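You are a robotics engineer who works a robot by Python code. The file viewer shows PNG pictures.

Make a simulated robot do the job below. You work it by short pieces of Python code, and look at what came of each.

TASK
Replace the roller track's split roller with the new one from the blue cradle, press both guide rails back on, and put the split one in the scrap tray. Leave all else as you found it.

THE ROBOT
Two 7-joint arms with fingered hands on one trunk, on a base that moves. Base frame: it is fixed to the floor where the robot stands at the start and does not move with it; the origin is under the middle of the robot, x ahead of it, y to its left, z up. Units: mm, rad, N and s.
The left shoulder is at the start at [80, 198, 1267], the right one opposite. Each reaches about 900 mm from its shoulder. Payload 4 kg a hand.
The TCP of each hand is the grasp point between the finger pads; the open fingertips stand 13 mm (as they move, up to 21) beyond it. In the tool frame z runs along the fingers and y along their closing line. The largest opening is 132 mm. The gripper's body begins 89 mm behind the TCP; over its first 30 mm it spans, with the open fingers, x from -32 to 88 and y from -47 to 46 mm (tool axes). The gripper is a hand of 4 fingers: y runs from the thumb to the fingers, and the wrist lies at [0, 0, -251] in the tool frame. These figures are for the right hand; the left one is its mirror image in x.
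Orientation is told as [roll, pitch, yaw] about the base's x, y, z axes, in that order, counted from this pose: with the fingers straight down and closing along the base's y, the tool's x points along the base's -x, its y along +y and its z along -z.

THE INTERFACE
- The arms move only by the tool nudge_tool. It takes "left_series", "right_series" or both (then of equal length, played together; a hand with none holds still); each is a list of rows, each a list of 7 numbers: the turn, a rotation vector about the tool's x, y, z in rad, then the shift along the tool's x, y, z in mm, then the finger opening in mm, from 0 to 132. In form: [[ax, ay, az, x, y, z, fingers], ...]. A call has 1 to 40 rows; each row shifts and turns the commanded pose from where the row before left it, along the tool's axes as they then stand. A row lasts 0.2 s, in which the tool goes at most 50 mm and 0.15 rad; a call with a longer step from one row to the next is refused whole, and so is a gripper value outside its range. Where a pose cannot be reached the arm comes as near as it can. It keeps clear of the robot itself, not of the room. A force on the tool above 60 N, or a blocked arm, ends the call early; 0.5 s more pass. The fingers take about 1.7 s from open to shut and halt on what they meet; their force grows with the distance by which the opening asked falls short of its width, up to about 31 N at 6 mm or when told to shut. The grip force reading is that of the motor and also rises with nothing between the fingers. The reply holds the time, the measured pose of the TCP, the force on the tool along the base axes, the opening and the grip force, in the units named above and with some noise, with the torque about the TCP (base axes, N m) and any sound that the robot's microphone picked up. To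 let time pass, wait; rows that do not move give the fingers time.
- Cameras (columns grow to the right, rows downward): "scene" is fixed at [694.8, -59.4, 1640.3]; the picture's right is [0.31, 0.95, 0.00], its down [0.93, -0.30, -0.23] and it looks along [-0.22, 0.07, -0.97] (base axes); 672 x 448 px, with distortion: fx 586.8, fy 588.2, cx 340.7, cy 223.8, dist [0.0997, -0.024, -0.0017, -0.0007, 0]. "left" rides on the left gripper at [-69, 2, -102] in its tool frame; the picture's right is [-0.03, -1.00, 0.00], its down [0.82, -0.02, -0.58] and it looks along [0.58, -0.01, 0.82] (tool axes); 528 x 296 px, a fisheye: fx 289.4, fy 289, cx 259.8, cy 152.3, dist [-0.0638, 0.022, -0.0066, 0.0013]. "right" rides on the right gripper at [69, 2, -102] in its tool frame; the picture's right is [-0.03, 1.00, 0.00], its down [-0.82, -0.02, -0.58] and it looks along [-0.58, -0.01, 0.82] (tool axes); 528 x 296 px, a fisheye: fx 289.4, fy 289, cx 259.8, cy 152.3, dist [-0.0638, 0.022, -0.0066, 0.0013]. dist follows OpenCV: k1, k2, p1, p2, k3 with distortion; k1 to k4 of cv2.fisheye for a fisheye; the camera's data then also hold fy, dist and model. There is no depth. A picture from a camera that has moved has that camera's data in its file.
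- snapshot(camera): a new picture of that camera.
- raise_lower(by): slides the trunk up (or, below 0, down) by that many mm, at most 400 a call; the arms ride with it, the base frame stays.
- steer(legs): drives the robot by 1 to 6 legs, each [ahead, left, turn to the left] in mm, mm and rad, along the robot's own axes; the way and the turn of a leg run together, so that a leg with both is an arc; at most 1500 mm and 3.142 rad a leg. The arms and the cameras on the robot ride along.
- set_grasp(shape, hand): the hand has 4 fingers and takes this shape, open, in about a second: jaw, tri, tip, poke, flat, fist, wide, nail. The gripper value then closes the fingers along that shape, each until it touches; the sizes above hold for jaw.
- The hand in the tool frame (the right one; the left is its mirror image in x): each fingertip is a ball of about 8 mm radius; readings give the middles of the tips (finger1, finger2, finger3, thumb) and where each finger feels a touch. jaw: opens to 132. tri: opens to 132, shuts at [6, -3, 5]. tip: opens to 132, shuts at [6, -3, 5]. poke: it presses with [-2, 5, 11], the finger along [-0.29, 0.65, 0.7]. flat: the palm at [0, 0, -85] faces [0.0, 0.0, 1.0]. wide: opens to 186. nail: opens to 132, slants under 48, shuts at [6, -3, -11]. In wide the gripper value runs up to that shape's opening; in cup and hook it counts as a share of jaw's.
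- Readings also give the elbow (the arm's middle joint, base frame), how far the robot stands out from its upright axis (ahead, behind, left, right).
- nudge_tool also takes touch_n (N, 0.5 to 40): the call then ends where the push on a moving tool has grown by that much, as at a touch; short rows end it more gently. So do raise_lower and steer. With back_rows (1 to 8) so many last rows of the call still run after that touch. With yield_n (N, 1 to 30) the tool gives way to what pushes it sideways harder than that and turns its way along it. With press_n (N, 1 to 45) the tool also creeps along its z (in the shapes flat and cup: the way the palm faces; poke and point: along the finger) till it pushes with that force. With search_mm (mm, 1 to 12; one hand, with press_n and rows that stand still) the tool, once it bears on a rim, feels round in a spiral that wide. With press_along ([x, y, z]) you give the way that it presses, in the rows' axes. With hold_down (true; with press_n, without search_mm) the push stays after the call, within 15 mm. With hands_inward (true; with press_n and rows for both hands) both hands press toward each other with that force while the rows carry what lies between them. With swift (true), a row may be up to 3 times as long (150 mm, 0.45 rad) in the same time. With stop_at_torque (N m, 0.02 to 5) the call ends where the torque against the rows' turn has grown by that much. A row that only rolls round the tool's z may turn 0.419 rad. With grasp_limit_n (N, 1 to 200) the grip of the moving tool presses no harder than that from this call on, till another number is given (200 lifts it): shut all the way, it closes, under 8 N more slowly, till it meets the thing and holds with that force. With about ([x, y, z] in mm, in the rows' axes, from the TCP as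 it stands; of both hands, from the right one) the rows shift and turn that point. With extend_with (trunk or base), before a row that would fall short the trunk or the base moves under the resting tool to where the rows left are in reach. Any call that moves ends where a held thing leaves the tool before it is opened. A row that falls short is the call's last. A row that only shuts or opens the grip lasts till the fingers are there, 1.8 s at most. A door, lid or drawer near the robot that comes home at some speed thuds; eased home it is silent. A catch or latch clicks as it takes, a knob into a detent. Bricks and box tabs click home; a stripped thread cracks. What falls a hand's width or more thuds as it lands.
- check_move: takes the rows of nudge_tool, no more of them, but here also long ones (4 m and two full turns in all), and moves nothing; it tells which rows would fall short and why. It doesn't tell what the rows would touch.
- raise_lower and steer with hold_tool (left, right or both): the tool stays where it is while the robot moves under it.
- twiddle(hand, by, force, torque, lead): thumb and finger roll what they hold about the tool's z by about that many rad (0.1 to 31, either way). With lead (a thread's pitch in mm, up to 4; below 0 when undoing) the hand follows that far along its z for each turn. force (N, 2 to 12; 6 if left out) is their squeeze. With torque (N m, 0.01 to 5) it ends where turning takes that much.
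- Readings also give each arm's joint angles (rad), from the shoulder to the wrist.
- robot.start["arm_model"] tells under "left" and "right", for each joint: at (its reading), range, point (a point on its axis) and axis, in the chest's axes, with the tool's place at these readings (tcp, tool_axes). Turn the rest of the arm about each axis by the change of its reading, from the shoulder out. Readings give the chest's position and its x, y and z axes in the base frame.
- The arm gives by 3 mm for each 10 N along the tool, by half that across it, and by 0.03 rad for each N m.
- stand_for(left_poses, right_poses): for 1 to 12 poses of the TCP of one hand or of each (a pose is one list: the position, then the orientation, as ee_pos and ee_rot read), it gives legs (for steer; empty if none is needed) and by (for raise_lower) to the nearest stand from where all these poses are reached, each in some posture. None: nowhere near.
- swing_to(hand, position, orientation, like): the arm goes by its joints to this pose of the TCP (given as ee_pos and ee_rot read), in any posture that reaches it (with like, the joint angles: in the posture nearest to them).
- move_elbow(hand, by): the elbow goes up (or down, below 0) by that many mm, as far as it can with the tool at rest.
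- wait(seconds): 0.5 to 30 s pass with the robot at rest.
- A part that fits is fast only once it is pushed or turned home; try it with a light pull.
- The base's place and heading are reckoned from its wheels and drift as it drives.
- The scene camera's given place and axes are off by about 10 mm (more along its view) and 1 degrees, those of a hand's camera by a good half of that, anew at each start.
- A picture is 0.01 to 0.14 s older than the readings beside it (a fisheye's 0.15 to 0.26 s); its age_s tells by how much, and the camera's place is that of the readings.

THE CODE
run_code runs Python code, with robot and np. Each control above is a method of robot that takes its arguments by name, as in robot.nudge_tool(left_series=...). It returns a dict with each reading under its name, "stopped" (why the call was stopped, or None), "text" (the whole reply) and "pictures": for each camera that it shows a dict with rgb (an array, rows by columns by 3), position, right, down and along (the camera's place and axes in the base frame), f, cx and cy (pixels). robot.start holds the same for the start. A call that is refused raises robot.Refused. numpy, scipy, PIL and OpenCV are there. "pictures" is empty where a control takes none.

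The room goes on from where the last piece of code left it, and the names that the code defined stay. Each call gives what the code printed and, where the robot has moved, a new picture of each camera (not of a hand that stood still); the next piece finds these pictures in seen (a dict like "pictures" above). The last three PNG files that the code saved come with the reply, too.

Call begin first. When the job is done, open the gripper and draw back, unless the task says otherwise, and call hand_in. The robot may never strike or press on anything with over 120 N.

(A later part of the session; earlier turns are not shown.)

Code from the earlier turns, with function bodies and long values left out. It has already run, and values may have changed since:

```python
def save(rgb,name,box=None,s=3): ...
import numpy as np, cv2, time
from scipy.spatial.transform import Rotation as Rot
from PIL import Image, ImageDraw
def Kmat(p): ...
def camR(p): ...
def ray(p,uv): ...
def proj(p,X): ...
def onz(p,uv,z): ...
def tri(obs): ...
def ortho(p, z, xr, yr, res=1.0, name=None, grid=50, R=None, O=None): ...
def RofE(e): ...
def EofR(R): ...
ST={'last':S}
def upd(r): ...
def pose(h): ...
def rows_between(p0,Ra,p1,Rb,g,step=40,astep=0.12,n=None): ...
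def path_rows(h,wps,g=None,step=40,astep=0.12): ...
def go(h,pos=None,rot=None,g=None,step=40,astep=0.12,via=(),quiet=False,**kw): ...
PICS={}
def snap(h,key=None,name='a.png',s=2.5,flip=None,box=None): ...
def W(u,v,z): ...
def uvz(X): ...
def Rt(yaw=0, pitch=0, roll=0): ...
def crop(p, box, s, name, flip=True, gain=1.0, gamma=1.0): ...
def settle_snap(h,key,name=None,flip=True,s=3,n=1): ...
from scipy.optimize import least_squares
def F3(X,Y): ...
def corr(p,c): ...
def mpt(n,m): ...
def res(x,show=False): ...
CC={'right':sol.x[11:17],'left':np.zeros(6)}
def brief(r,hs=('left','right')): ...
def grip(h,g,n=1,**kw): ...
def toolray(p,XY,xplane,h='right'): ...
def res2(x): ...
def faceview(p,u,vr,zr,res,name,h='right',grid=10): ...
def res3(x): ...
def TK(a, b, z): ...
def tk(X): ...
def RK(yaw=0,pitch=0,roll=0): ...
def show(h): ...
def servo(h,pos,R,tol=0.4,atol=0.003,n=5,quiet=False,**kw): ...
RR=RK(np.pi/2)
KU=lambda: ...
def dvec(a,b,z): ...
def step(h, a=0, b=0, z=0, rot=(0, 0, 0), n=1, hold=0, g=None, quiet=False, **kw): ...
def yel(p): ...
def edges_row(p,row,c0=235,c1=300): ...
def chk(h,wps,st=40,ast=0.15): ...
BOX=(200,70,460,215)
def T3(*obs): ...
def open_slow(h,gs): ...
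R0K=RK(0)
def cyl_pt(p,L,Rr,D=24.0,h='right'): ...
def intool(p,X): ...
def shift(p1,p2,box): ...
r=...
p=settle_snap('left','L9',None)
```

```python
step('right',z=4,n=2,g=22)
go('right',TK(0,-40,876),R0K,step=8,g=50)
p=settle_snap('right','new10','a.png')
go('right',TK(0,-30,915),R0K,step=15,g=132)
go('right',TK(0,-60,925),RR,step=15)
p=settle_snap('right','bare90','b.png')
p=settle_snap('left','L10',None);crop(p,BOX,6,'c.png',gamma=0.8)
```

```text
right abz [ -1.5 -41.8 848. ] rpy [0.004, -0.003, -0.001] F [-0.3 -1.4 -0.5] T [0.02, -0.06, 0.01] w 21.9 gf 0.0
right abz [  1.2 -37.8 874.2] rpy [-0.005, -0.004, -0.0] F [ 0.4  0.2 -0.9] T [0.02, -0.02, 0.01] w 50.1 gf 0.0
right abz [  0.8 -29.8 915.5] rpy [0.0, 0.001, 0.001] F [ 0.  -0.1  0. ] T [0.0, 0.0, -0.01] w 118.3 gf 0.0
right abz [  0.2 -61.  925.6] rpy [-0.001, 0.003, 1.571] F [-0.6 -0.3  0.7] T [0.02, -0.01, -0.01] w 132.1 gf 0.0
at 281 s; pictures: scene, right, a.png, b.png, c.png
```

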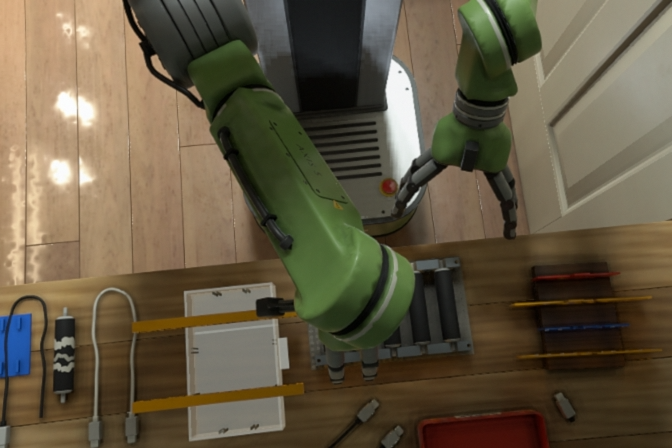

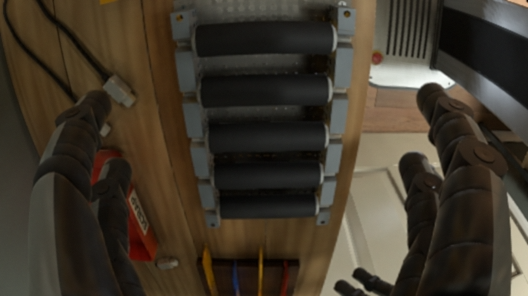

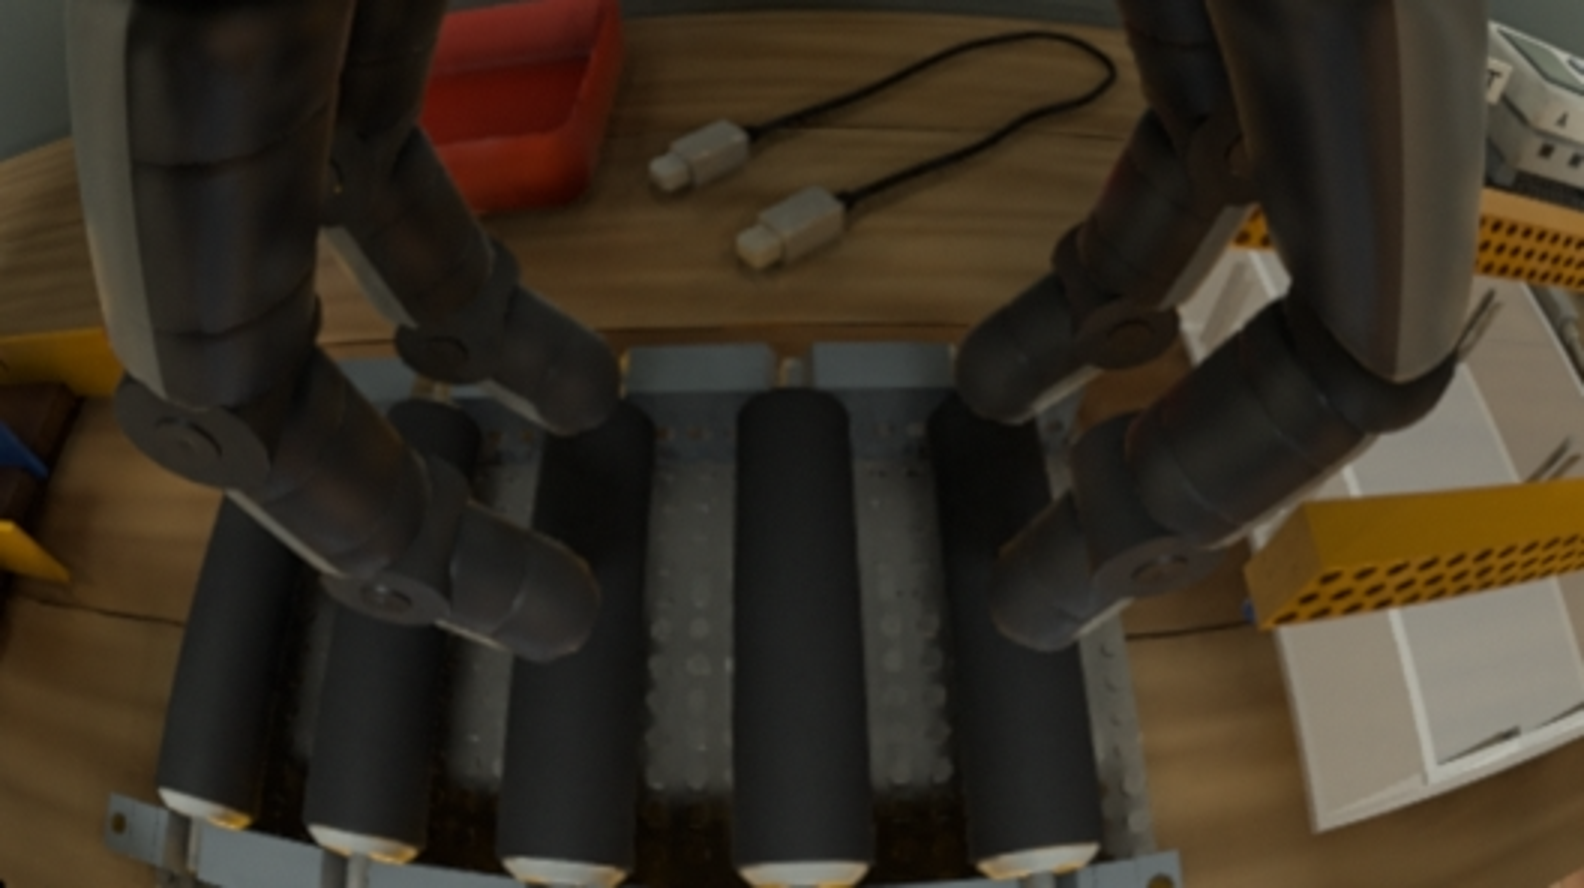

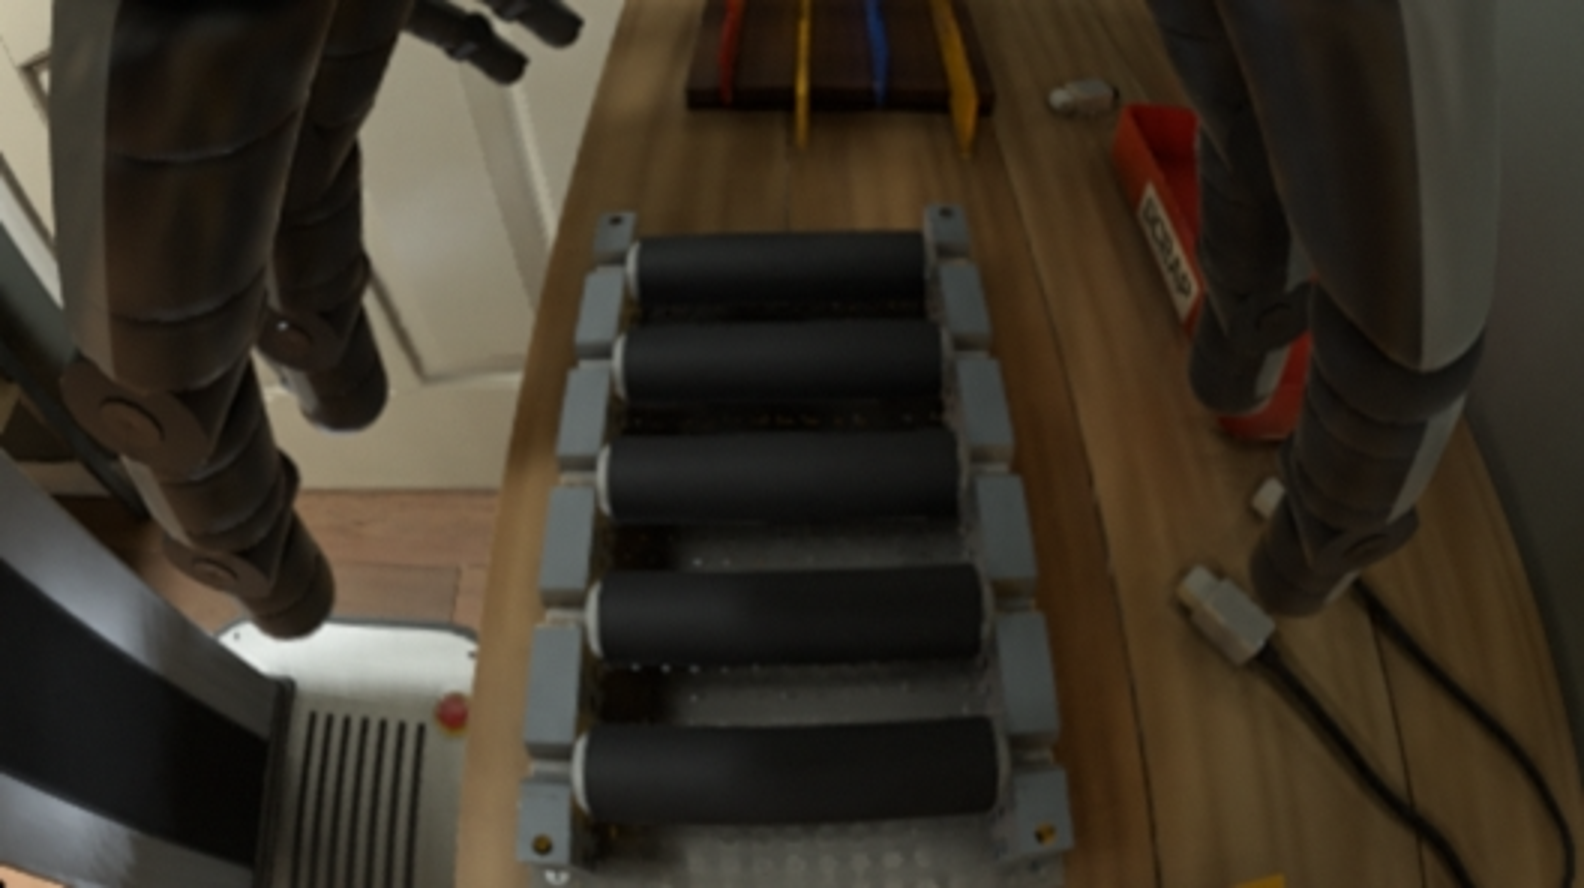

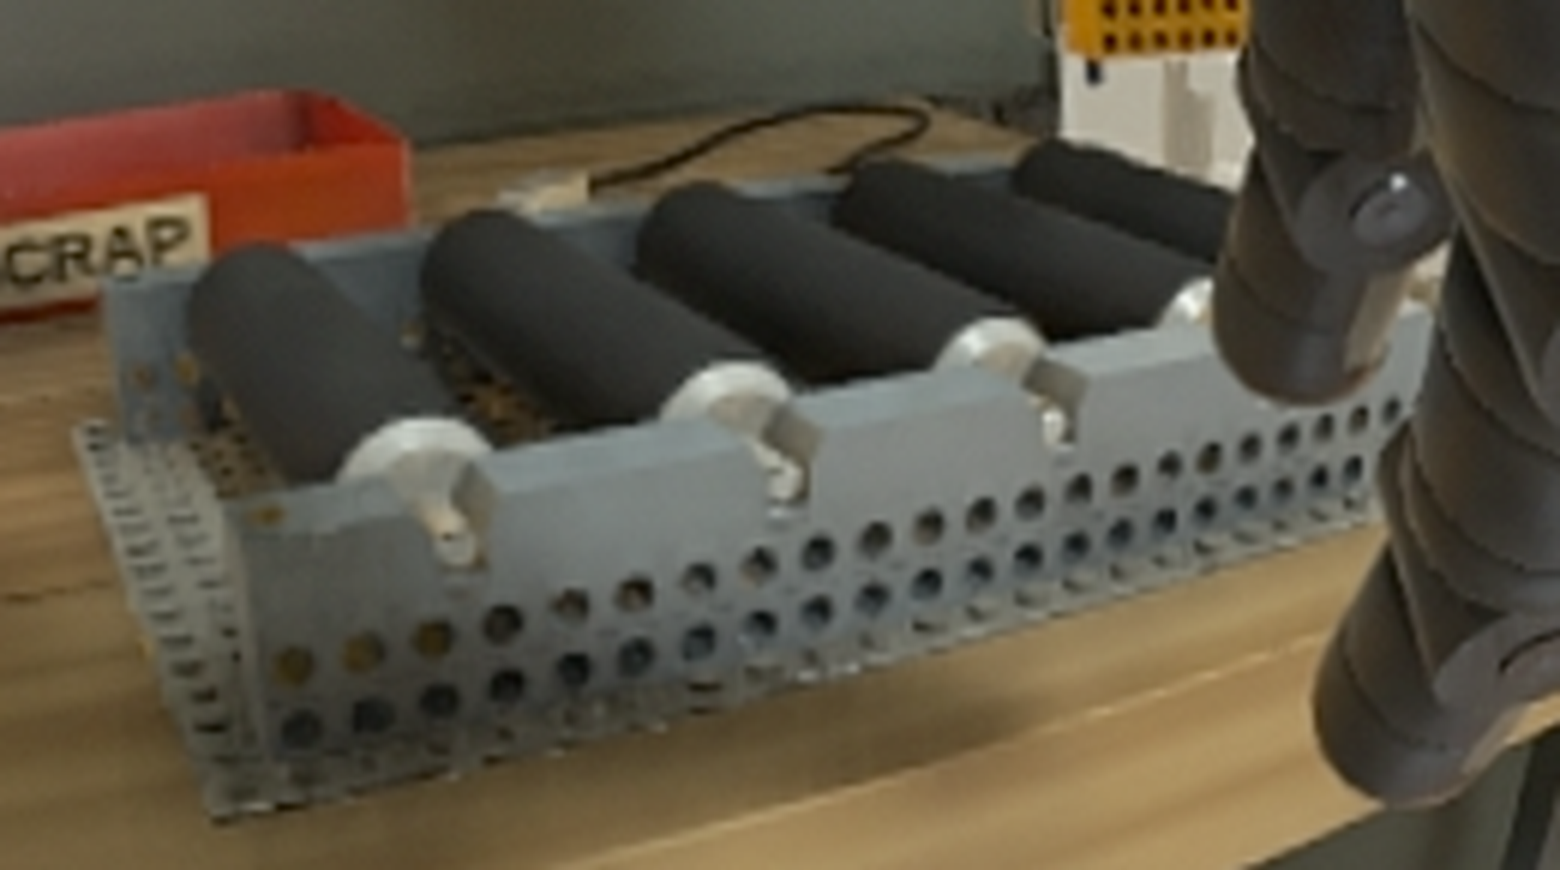

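```python
go('right',TK(85,-225.6,925),RR,step=25,g=30)
go('right',TK(85,-225.6,895),RR,step=10)
p=settle_snap('right','regF0','a.png')
go('right',TK(85,-225.6,859.5),RR,step=5,touch_n=2)
p=settle_snap('right','regF1','b.png');show('right')
print(shift(PICS['park2b'],p,(238,0,285,25)))
```

```text
right abz [  84.7 -224.1  923. ] rpy [0.005, -0.001, 1.576] F [-0.1  0.1  0. ] T [0.03, -0.0, -0.02] w 27.9 gf 0.0
right abz [  85.3 -225.5  896.1] rpy [-0.002, 0.002, 1.566] F [-0.   0.1 -0.2] T [-0.03, 0.03, -0.01] w 30.3 gf 0.0
right abz [  84.6 -225.3  859.6] rpy [0.003, -0.001, 1.575] F [-0.4 -0.9 -0.2] T [0.0, 0.0, 0.0] w 30.3 gf 0.0
right abz [  84.7 -225.1  859.9] rpy [0.001, -0.001, 1.575] F [ 0.3  0.1 -0.1] T [-0.01, -0.02, -0.03] w 30.3 gf 0.1
[0.53, 2.21, 0.99]
at 288 s; pictures: scene, right, a.png, b.png
```

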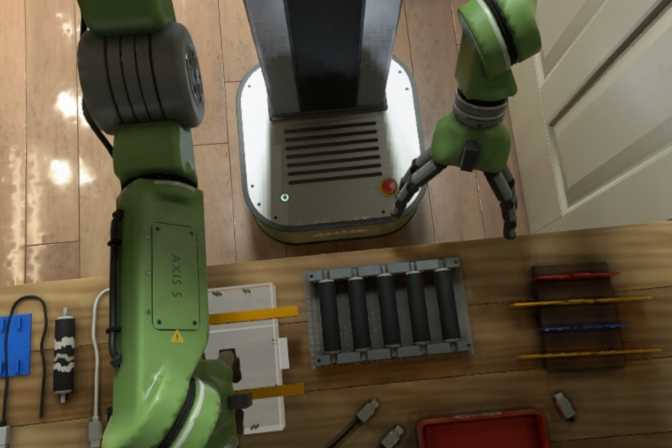

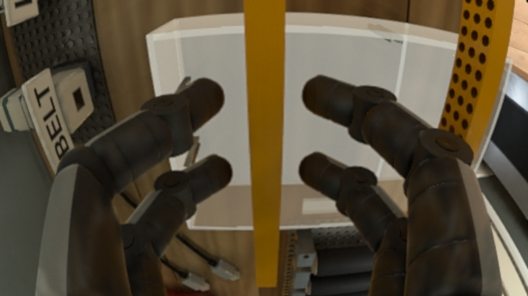

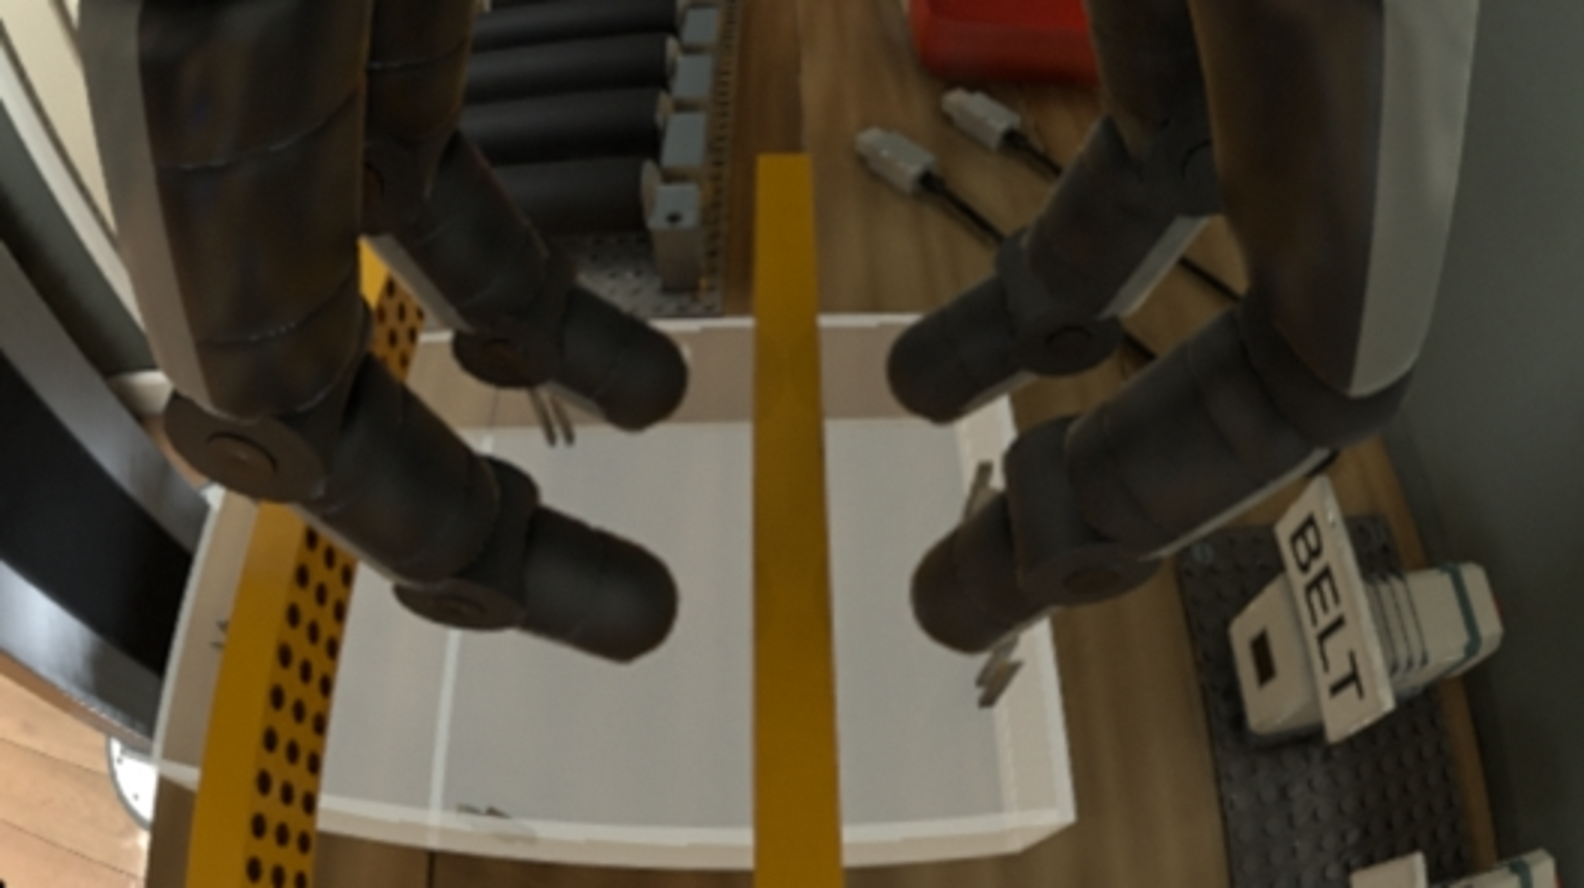

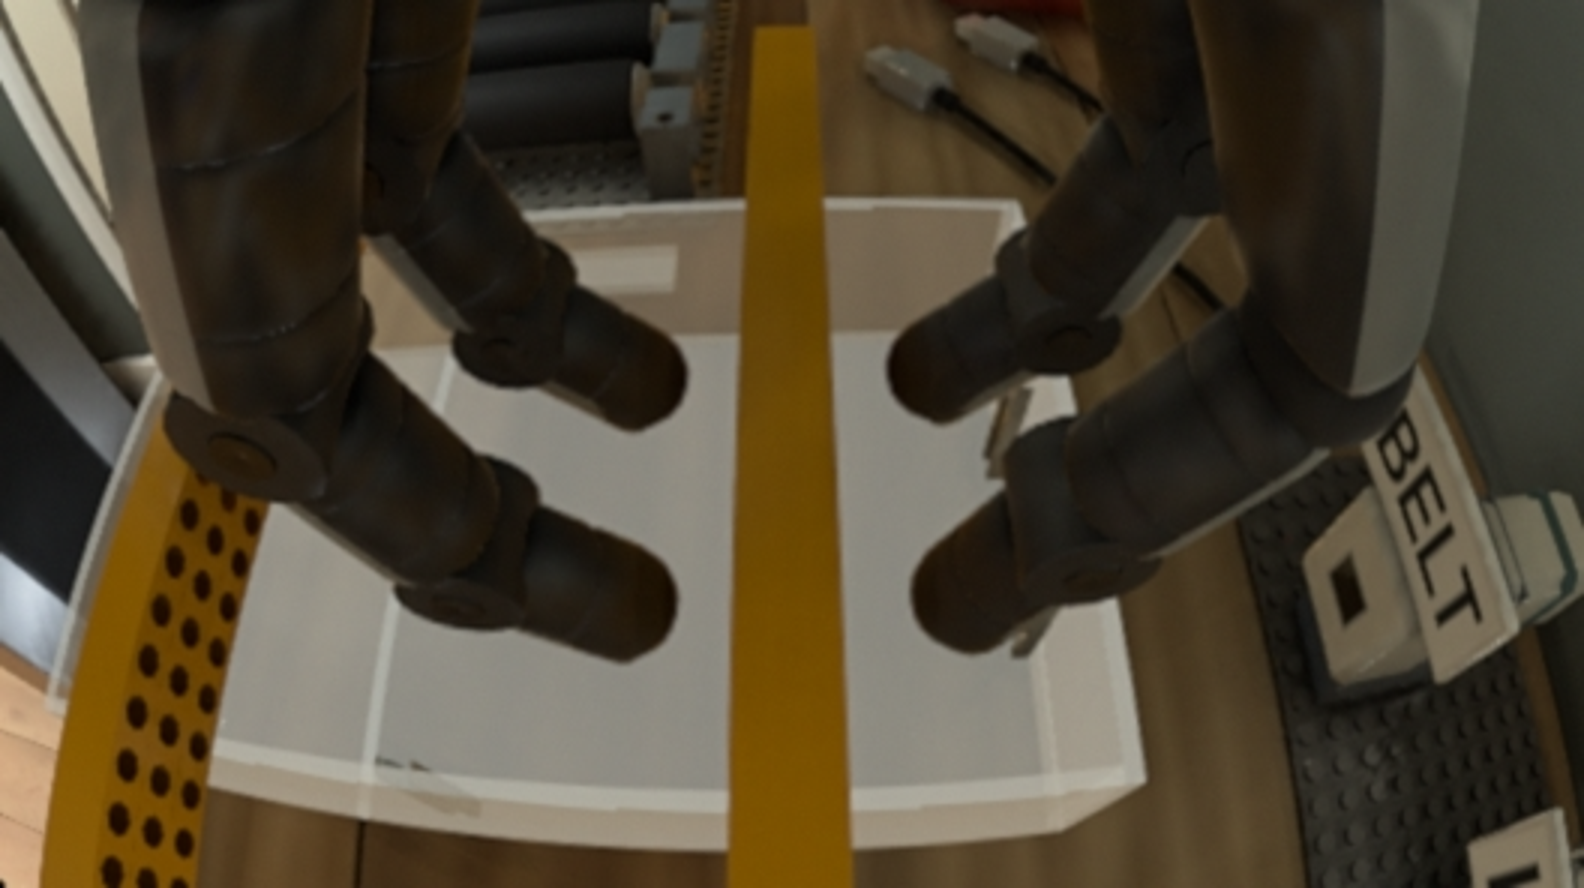

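```python
grip('right',0,grasp_limit_n=6)
grip('right',0,n=3,grasp_limit_n=200)
p=settle_snap('right','regF2',None);show('right')
step('right',z=12,n=6)
go('right',TK(85,-225,905),RR,step=10)
go('right',TK(55,0,905),RR,step=20)
go('right',TK(55,0.5,862),RR,step=6,touch_n=2)
p=settle_snap('right','F_h1','a.png');show('right')
p=settle_snap('left','L11',None);crop(p,BOX,6,'b.png',gamma=0.8)
```

```text
right abz [  84.6 -225.2  859.7] rpy [0.001, -0.001, 1.575] F [-0.2  0.1  0.3] T [-0.03, 0.03, 0.01] w 9.8 gf 6.2
   > right_touch: [[17.9, 5.0, 4.8], [-18.2, 6.1, 5.6], [-17.7, -7.2, 4.8], [19.7, -7.2, 4.7]]
right abz [  84.7 -225.1  859.8] rpy [0.001, -0.001, 1.575] F [-0.1  0.4  0. ] T [-0.01, -0.03, -0.01] w 10.7 gf 30.9
   > right_touch: [[18.4, 5.5, 4.3], [-17.8, 5.9, 3.9], [-17.7, -5.3, 4.6], [19.6, -6.7, 4.1]]
right abz [  84.7 -225.1  859.9] rpy [0.001, -0.001, 1.575] F [0.1 0.4 0.4] T [-0.04, 0.02, 0.02] w 10.7 gf 31.3
right abz [  84.9 -225.6  872.2] rpy [0.001, -0.001, 1.575] F [-0.   0.2 -0.2] T [-0.0, 0.01, 0.04] w 10.7 gf 30.9
   > right_touch: [[18.6, 6.8, 4.1], [-17.2, 6.4, 4.2], [-18.3, -5.6, 4.1], [18.9, -7.1, 3.9]]
right abz [  84.1 -224.5  905.5] rpy [0.0, -0.002, 1.565] F [-0.6 -0.4 -0.4] T [0.03, -0.0, 0.0] w 10.7 gf 31.2
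   > right_touch: [[17.7, 5.5, 4.5], [-17.9, 6.2, 4.2], [-18.0, -6.1, 4.2], [19.9, -6.2, 5.0]]
right abz [ 54.3  -0.3 904.7] rpy [-0.002, -0.005, 1.573] F [ 0.2  0.  -1. ] T [-0.01, 0.01, 0.0] w 10.9 gf 31.1
   > right_touch: [[18.1, 6.4, 3.6], [-17.3, 6.2, 3.8], [-18.4, -5.7, 3.5], [19.0, -6.2, 4.0]]
right abz [ 56.7   0.6 861.9] rpy [-0.001, 0.004, 1.575] F [-0.1  0.1  0.1] T [-0.03, -0.01, -0.01] w 10.9 gf 30.9
   > right_touch: [[17.6, 5.7, 4.3], [-17.7, 6.4, 4.4], [-18.3, -6.2, 3.2], [19.3, -6.5, 3.1]]
right abz [ 56.8   0.5 862. ] rpy [-0.001, 0.004, 1.575] F [ 0.1  0.  -0. ] T [-0.01, -0.0, 0.0] w 11.0 gf 30.8
at 300 s; pictures: scene, right, a.png, b.png
```

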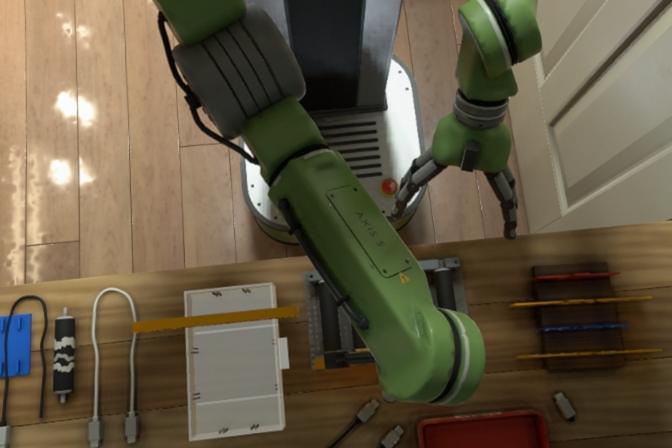

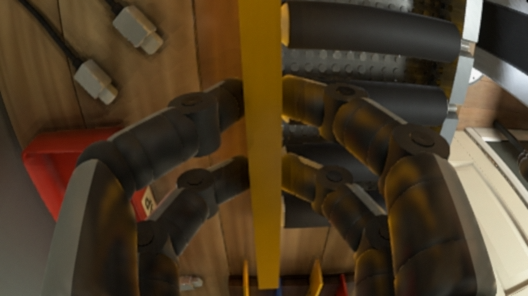

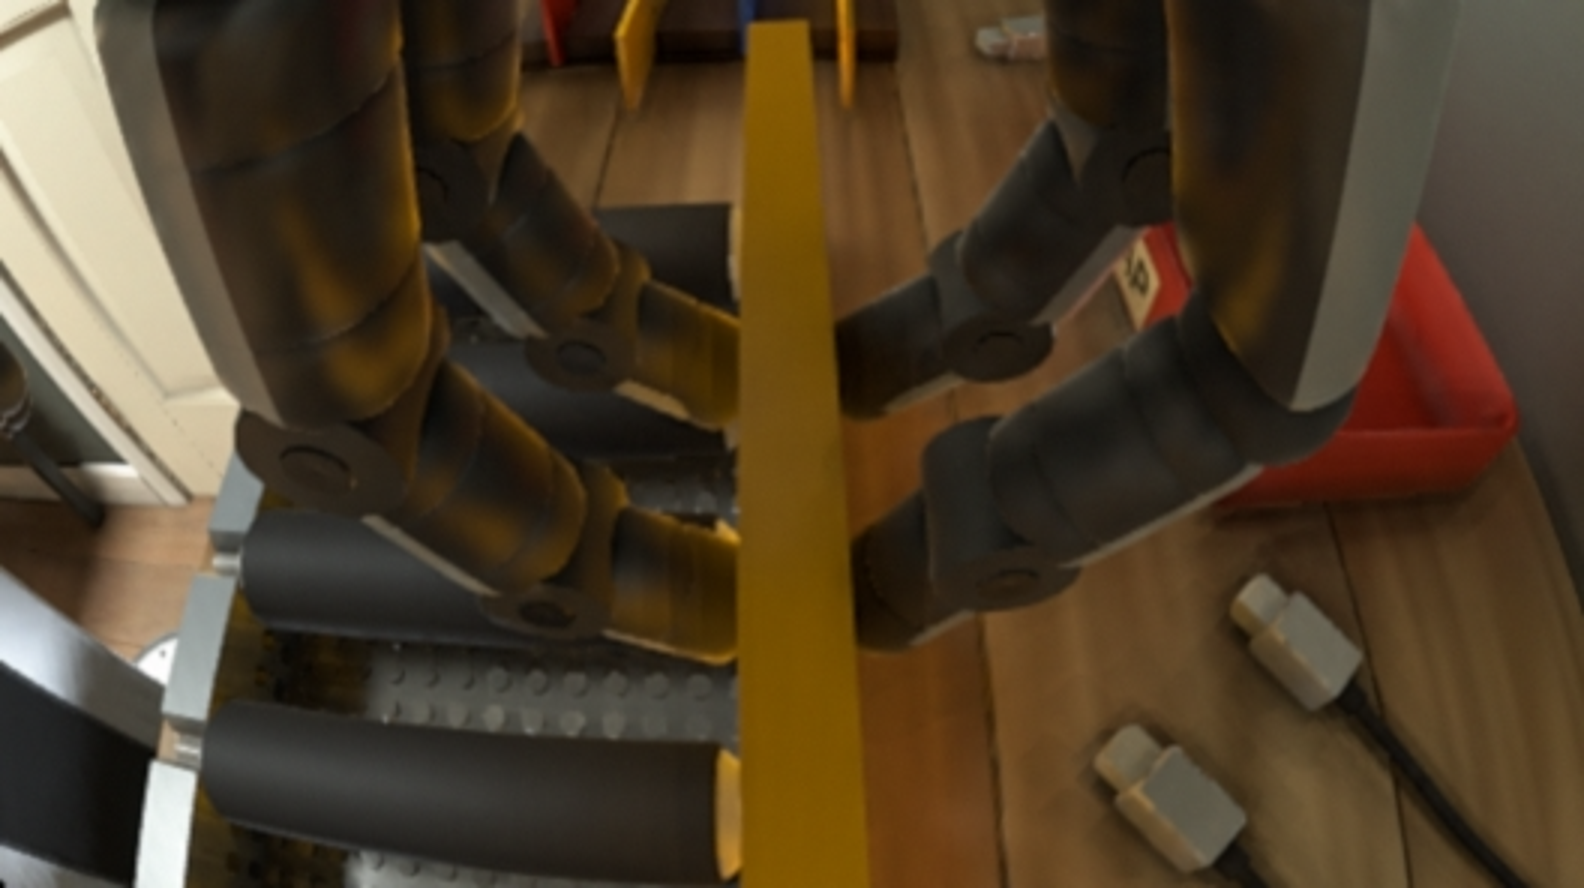

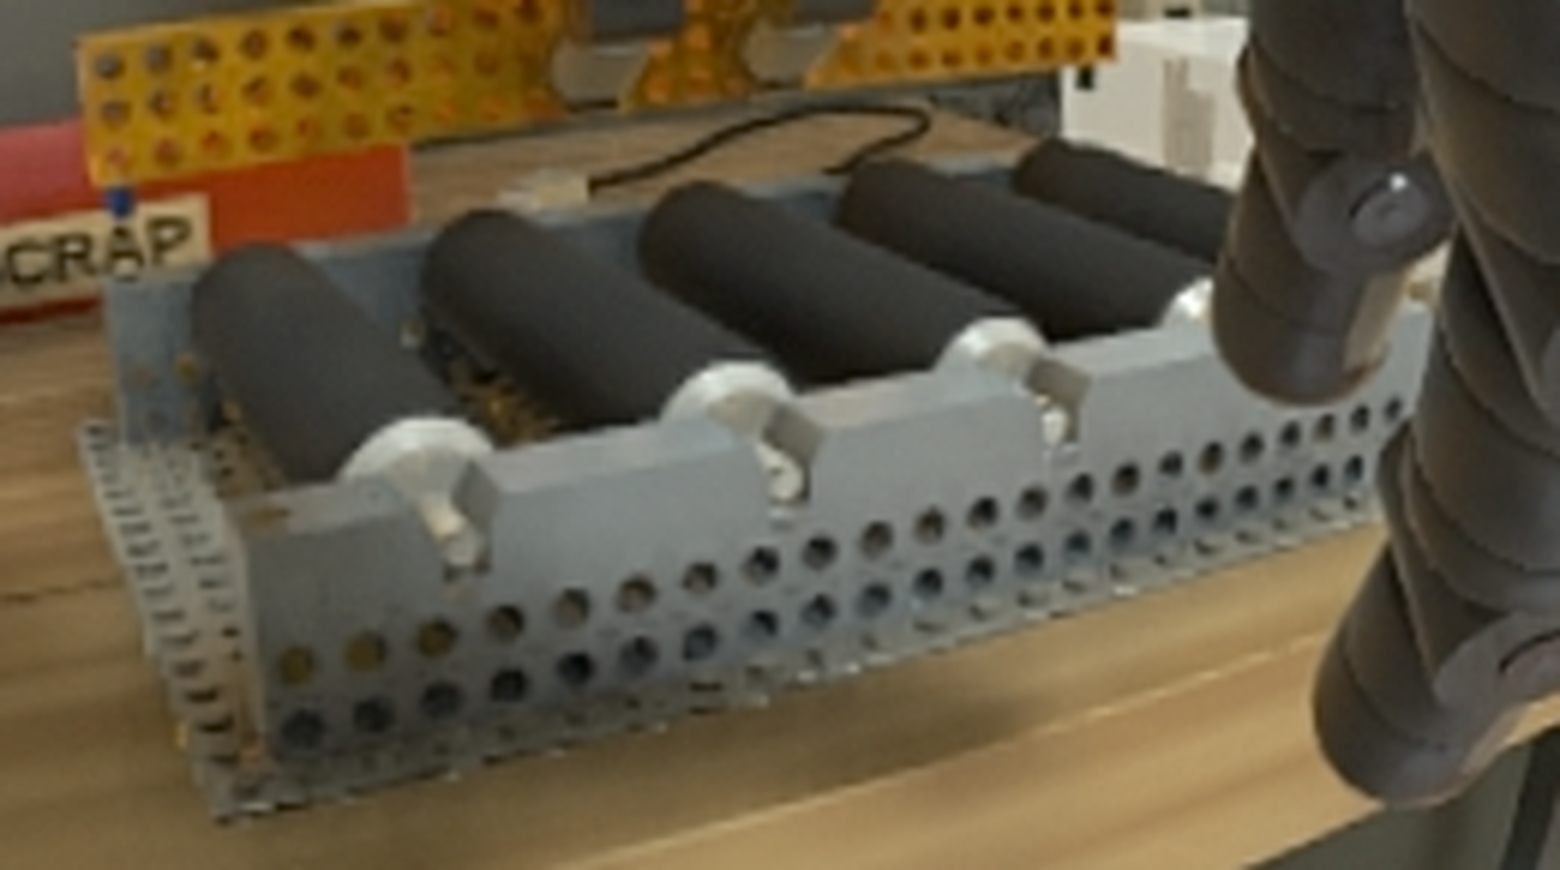

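```python
from scipy.ndimage import map_coordinates, gaussian_filter
OK_=TK(0,0,0);RKm=np.stack([dvec(1,0,0),dvec(0,1,0),dvec(0,0,1)],1)   # track->base
def feat(p,s1=0.9,s2=4):
    g=np.log(p['rgb'].astype(float).mean(2)+12)
    return gaussian_filter(g,s1)-gaussian_filter(g,s2)
def cast(q,uv):
    o=tk(q['position']);d=ray(q,uv)@RKm
    t=(801-o[2])/d[:,2];lab=np.zeros(len(d),int)
    def box(lo,hi,l):
        nonlocal t
        t1=(np.array(lo)-o)/d;t2=(np.array(hi)-o)/d
        tn=np.minimum(t1,t2).max(1);tf=np.maximum(t1,t2).min(1)
        m=(tn<tf)&(tn>0)&(tn<t);t=np.where(m,tn,t);lab[m]=l
    box((-67.6,-112,800),(67.6,112,803),1)
    for s in(-1,1): box((s*55.6-6,-104,800),(s*55.6+6,104,830.3),2)
    for b in(-80,-40,0,40,80):
        oo=o[1:]-(b,824.3);dd=d[:,1:];A_=(dd**2).sum(1);B_=dd@oo;C_=oo@oo-12.3**2
        D_=B_**2-A_*C_;tt=(-B_-np.sqrt(np.maximum(D_,0)))/A_
        m=(D_>0)&(np.abs(o[0]+tt*d[:,0])<48)&(tt<t);t=np.where(m,tt,t);lab[m]=3 if b!=-40 else 4
    return o+d*t[:,None],lab
def polymask(polys):
    m=np.zeros((296,528),np.uint8)
    for P in polys: cv2.fillPoly(m,[np.array([F3(*x) for x in P]).round().astype(np.int32)],1)
    return m>0
def relpose(ref,cur,polys,dbg=None):
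    qr=corr(ref,CC['right']);qc=corr(cur,CC['right'])
    m=polymask(polys);vv,uu=np.nonzero(m);uv=np.c_[uu,vv].astype(float)
    fr=feat(ref);fc=feat(cur)
    gy,gx=np.gradient(fr);k=np.hypot(gx,gy)[vv,uu]>0.008;uv=uv[k];uu=uu[k];vv=vv[k]
    X,lab=cast(qr,uv)
    # near occluding edges take the nearest surface
    for du,dv in((2,0),(-2,0),(0,2),(0,-2)):
        X2,l2=cast(qr,uv+(du,dv));o=tk(qr['position'])
        d1=np.linalg.norm(X-o,axis=1);d2=np.linalg.norm(X2-o,axis=1);mm=d2<d1-8
        X[mm]=o+(X[mm]-o)*(d2[mm]/d1[mm])[:,None]
    k=X[:,0]>-93;X=X[k];uu=uu[k];vv=vv[k]
    Xb=X@RKm.T+OK_
    x=np.zeros(6)
    for s1,s2 in((2.5,6),(1.5,4),(0.9,3)):
        fr=feat(ref,s1,s2)[vv,uu];fc=feat(cur,s1,s2)
        def rs(x):
            w=proj(corr(qc,x*[1,1,1,.005,.005,.005]),Xb)
            ins=(w[:,0]>2)&(w[:,0]<525)&(w[:,1]>2)&(w[:,1]<293)
            val=map_coordinates(fc,[w[:,1],w[:,0]],order=1,mode='nearest')
            return np.r_[(val-fr)*ins,x*0.05]
        so=least_squares(rs,x,loss='cauchy',f_scale=0.04,diff_step=None,jac='3-point');x=so.x
    q=corr(qc,x*[1,1,1,.005,.005,.005])
    return qr,q,x,np.sqrt(np.mean(so.fun**2))/np.std(fr)
def rail_edges(p):
    a=p['rgb'].astype(float);y=np.log(a[...,0]+a[...,1]+20)-np.log(a[...,2]*2+40)
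    out=[]
    for row in list(range(2,72,4))+list(range(128,148,4))+list(range(205,266,4)):
        yy=y[row-1:row+2].mean(0);g=np.gradient(gaussian_filter(yy,0.6))
        hw=np.interp(row,[0,100,200,280],[20.3,19,14.5,10.3]);c=np.interp(row,[0,280],[265,267.5])
        e=[]
        for s in(1,-1):
            k0=int(round(c-s*hw));k=k0-6+np.argmax(s*g[k0-6:k0+7]);w=np.clip(s*g[k-2:k+3],0,None)**2
            e.append((w*np.arange(k-2,k+3)).sum()/w.sum())
        out.append((row,*e))
    col=y[:,262:273].mean(1);g=-np.gradient(gaussian_filter(col,0.6));k=262+np.argmax(g[262:294]);w=np.clip(g[k-2:k+3],0,None)**2
    return np.array(out),(w*np.arange(k-2,k+3)).sum()/w.sum()
def draw_edges(p,name):
    E,e=rail_edges(p);im=Image.fromarray(p['rgb']).crop((215,0,315,296)).resize((400,1184),Image.BICUBIC);d=ImageDraw.Draw(im)
    for r,a,b in E:
        for x in(a,b): d.ellipse([(x-215+.5)*4-2,(r+.5)*4-2,(x-215+.5)*4+2,(r+.5)*4+2],fill=(0,255,255))
    d.line([150,(e+.5)*4,260,(e+.5)*4],fill=(255,0,0));return im
ims=[draw_edges(PICS[k],None) for k in('F_grip','F_h1','N_grip')]
c=Image.new('RGB',(1200,1184));[c.paste(im,(400*i,0)) for i,im in enumerate(ims)];c.save('a.png')
POLY_F=[[(95,880),(130,640),(185,520),(330,560),(450,660),(690,700),(690,880)],[(880,700),(1080,650),(1230,520),(1380,500),(1500,780),(1500,880),(880,880)],[(580,100),(725,90),(725,260),(660,225)],[(840,90),(1000,90),(980,170),(900,240),(850,280)]]
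for k in('F_pre','F_pull','F_h1'):
    qr,q,x,e=relpose(PICS['F_grip'],PICS[k],POLY_F)
    print(k,np.round(x,2).tolist(),round(e,2),'dcam',np.round(tk(q['position'])-tk(qr['position']),2).tolist(),'drot',np.round(RKm.T@Rot.from_matrix(camR(q)@camR(qr).T).as_rotvec(),4).tolist())
```

```text
F_pre [-0.51, 1.31, -0.32, -0.21, -0.1, -0.14] 0.16 dcam [1.12, 0.08, 0.92] drot [0.0017, -0.0025, 0.0]
F_pull [-0.72, 0.66, -1.79, -0.28, -0.55, 0.09] 0.21 dcam [-0.96, -0.85, 7.05] drot [0.002, -0.0031, -0.0001]
F_h1 [-0.87, 2.24, -0.82, 0.46, -0.22, -0.17] 0.79 dcam [2.17, 1.01, 17.23] drot [-0.0052, 0.0012, 0.0033]
at 300 s; pictures: a.png
```

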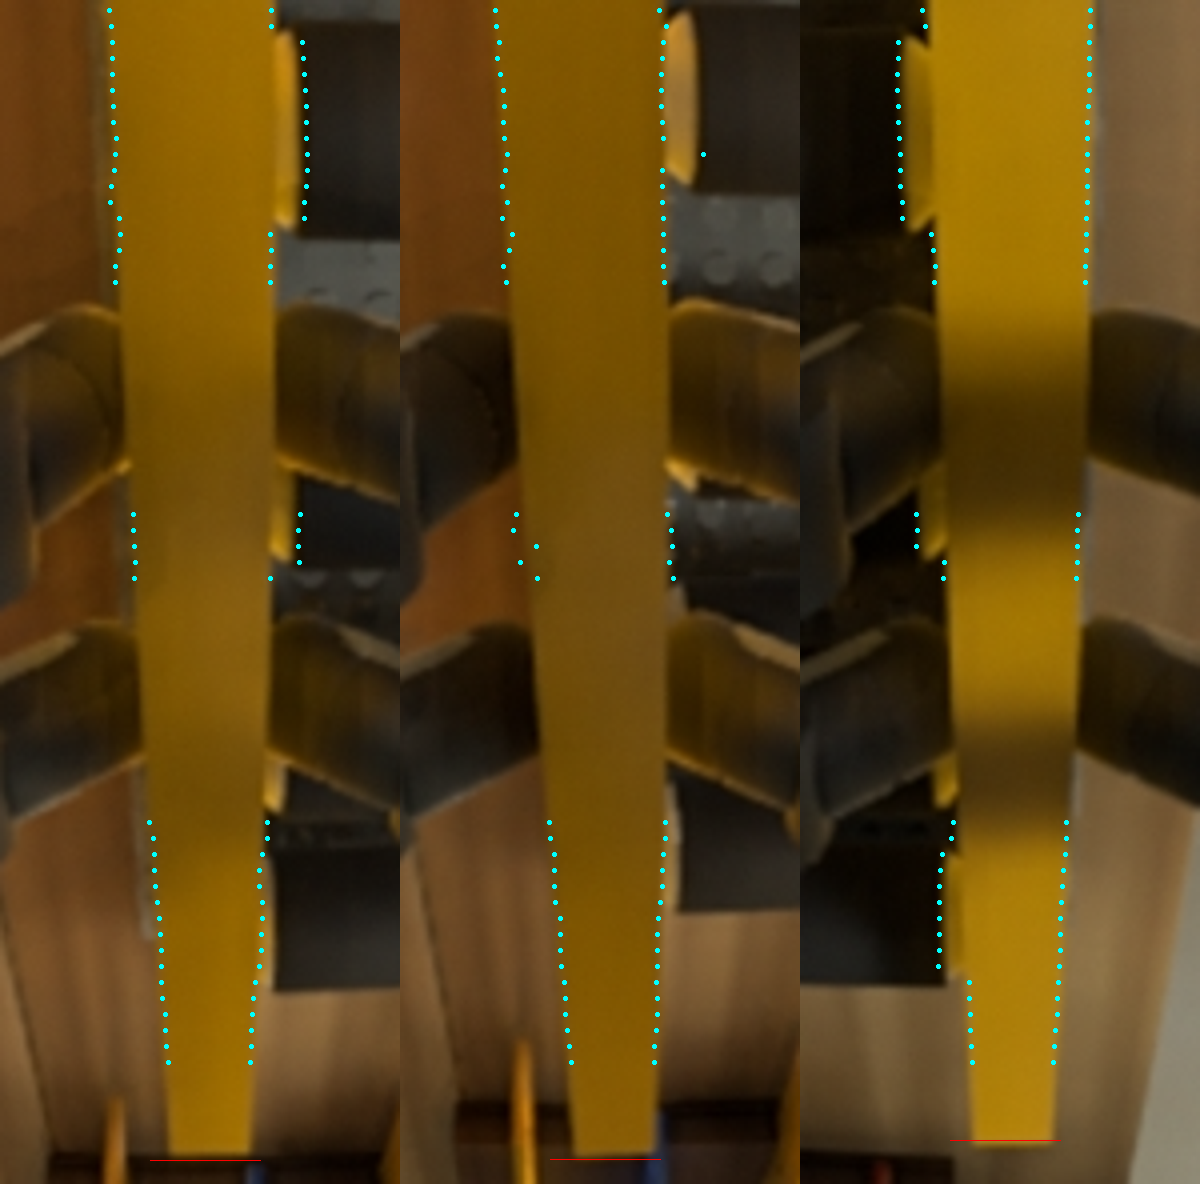

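```python
POLY_F=[[(95,880),(130,640),(185,520),(330,560),(450,660),(690,700),(690,880),(570,880),(570,690),(440,675),(250,660),(235,880)],[(880,700),(1080,650),(1230,520),(1380,500),(1500,780),(1500,880),(880,880)],[(580,100),(725,90),(725,260),(660,225)],[(840,90),(1000,90),(980,170),(900,240),(850,280)]]
def rail_line(p,q,ztop):
    E,e=rail_edges(p)
    sel=E[np.isin(E[:,0],[2,6,58,62,66,70,249,253,257,261,265])]
    L=tk(onz(q,sel[:,[1,0]],ztop));Rr=tk(onz(q,sel[:,[2,0]],ztop))
    w=np.abs(L[:,0]-Rr[:,0]);C=(L+Rr)/2;k=np.abs(w-np.median(w))<0.7
    co=np.polyfit(C[k,1],C[k,0],1)
    end=tk(onz(q,(267,e),ztop))
    return co,end[1],w[k][:3].mean(),w[k][-3:].mean()
def offsets(ref,cur,polys,dzh=0,zt=854.3):
    qr,q,x,e=relpose(PICS[ref],cur,polys)
    dc=tk(q['position'])-tk(qr['position']);dr=RKm.T@Rot.from_matrix(camR(q)@camR(qr).T).as_rotvec()
    c0,e0,w0,w0b=rail_line(PICS[ref],qr,zt)
    dz=dc[2]+dr[0]*65+dzh
    c1,e1,w1,w1b=rail_line(cur,q,zt+dz)
    dl=np.polyval(c1-c0,100);drr=np.polyval(c1-c0,-100)
    print('fit %.2f dcam'%e,np.round(dc,2).tolist(),'drot',np.round(dr,4).tolist(),'| dz %.1f  da left %.2f right %.2f  db(end) %.2f  w %.2f %.2f / %.2f %.2f'%(dz,dl,drr,e1-e0,w0,w0b,w1,w1b))
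    return (dl+drr)/2,(dl-drr)/200,dz
for k in('F_pre','F_pull','F_h1'): offsets('F_grip',PICS[k],POLY_F,dzh={'F_pre':-0.9,'F_pull':0,'F_h1':-0.7}[k])
# left camera: where does the rail's left end lie?
def lcam_ab(p,XY,a,box=BOX,s=6):
    q=corr(p,CC['left']);uv=np.array([527.5-(box[0]+XY[0]/s),295.5-(box[1]+XY[1]/s)])
    o=tk(q['position']);d=ray(q,uv)@RKm;return o+d*(a-o[0])/d[0]
print(lcam_ab(PICS['L4'],(116,168),49.6),lcam_ab(PICS['L4'],(125,264),49.6),lcam_ab(PICS['L5'],(116,122),48.6),lcam_ab(PICS['L11'],(108,66),51.6),lcam_ab(PICS['L11'],(118,160),51.6))
```

```text
fit 0.21 dcam [1.09, 0.12, 0.94] drot [0.0014, -0.0026, 0.0] | dz 0.1  da left -0.06 right -0.21  db(end) -0.87  w 12.03 11.70 / 12.11 11.72
fit 0.26 dcam [-0.97, -0.87, 7.05] drot [0.0021, -0.0032, -0.0001] | dz 7.2  da left -0.76 right -0.74  db(end) 1.39  w 12.03 11.70 / 12.20 11.83
fit 0.44 dcam [2.16, 0.96, 17.24] drot [-0.005, 0.0011, 0.0034] | dz 16.2  da left 0.74 right 3.54  db(end) 0.31  w 12.03 11.70 / 12.51 11.93
[ 49.6  97.8 854.4] [ 49.6  98.4 837.9] [ 48.6  96.9 862.8] [ 51.6  96.8 870. ] [ 51.6  97.  853.9]
at 300 s; pictures: none, as the robot has not moved
```

```python
def lshift(ref,cur,boxes):
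    return [shift(PICS[ref],cur,b) for b in boxes]
step('right',a=-2.1,b=0.3,z=-7,rot=(0.003,0,-0.014),n=5,hold=2,quiet=True,touch_n=3)
p=settle_snap('right','F_h2',None);show('right');o=offsets('F_grip',p,POLY_F,-0.7)
pl=settle_snap('left','L12',None);crop(pl,BOX,6,'b.png',gamma=0.8)
print(lshift('L5',pl,[(216,87,262,108),(352,74,386,90),(240,160,330,200)]))
```

```text
right abz [ 53.8   1.5 854. ] rpy [0.002, 0.006, 1.557] F [-0.4 -0.1 -0.4] T [-0.01, -0.02, -0.01] w 11.0 gf 31.4
fit 0.33 dcam [-0.99, 1.28, 9.39] drot [-0.0046, 0.0039, -0.0141] | dz 8.4  da left 0.20 right -0.59  db(end) 2.09  w 12.03 11.70 / 12.33 12.25
Traceback (most recent call last):
  File "code49", line 7, in <module>
    print(lshift('L5',pl,[(216,87,262,108),(352,74,386,90),(240,160,330,200)]))
          ~~~~~~^^^^^^^^^^^^^^^^^^^^^^^^^^^^^^^^^^^^^^^^^^^^^^^^^^^^^^^^^^^^^^
  File "code49", line 3, in lshift
    return [shift(PICS[ref],cur,b) for b in boxes]
            ~~~~~^^^^^^^^^^^^^^^^^
  File "code41", line 7, in shift
    cc,Wm=cv2.findTransformECC(a[y0:y1,x0:x1],b,Wm,cv2.MOTION_TRANSLATION,(3,100,1e-5),None,3)
          ~~~~~~~~~~~~~~~~~~~~^^^^^^^^^^^^^^^^^^^^^^^^^^^^^^^^^^^^^^^^^^^^^^^^^^^^^^^^^^^^^^^^
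cv2.error: OpenCV(4.12.0) /io/opencv/modules/video/src/ecc.cpp:589: error: (-7:Iterations do not converge) The algorithm stopped before its convergence. The correlation is going to be minimized. Images may be uncorrelated or non-overlapped in function 'findTransformECC'
at 303 s; pictures: scene, right, b.png
```

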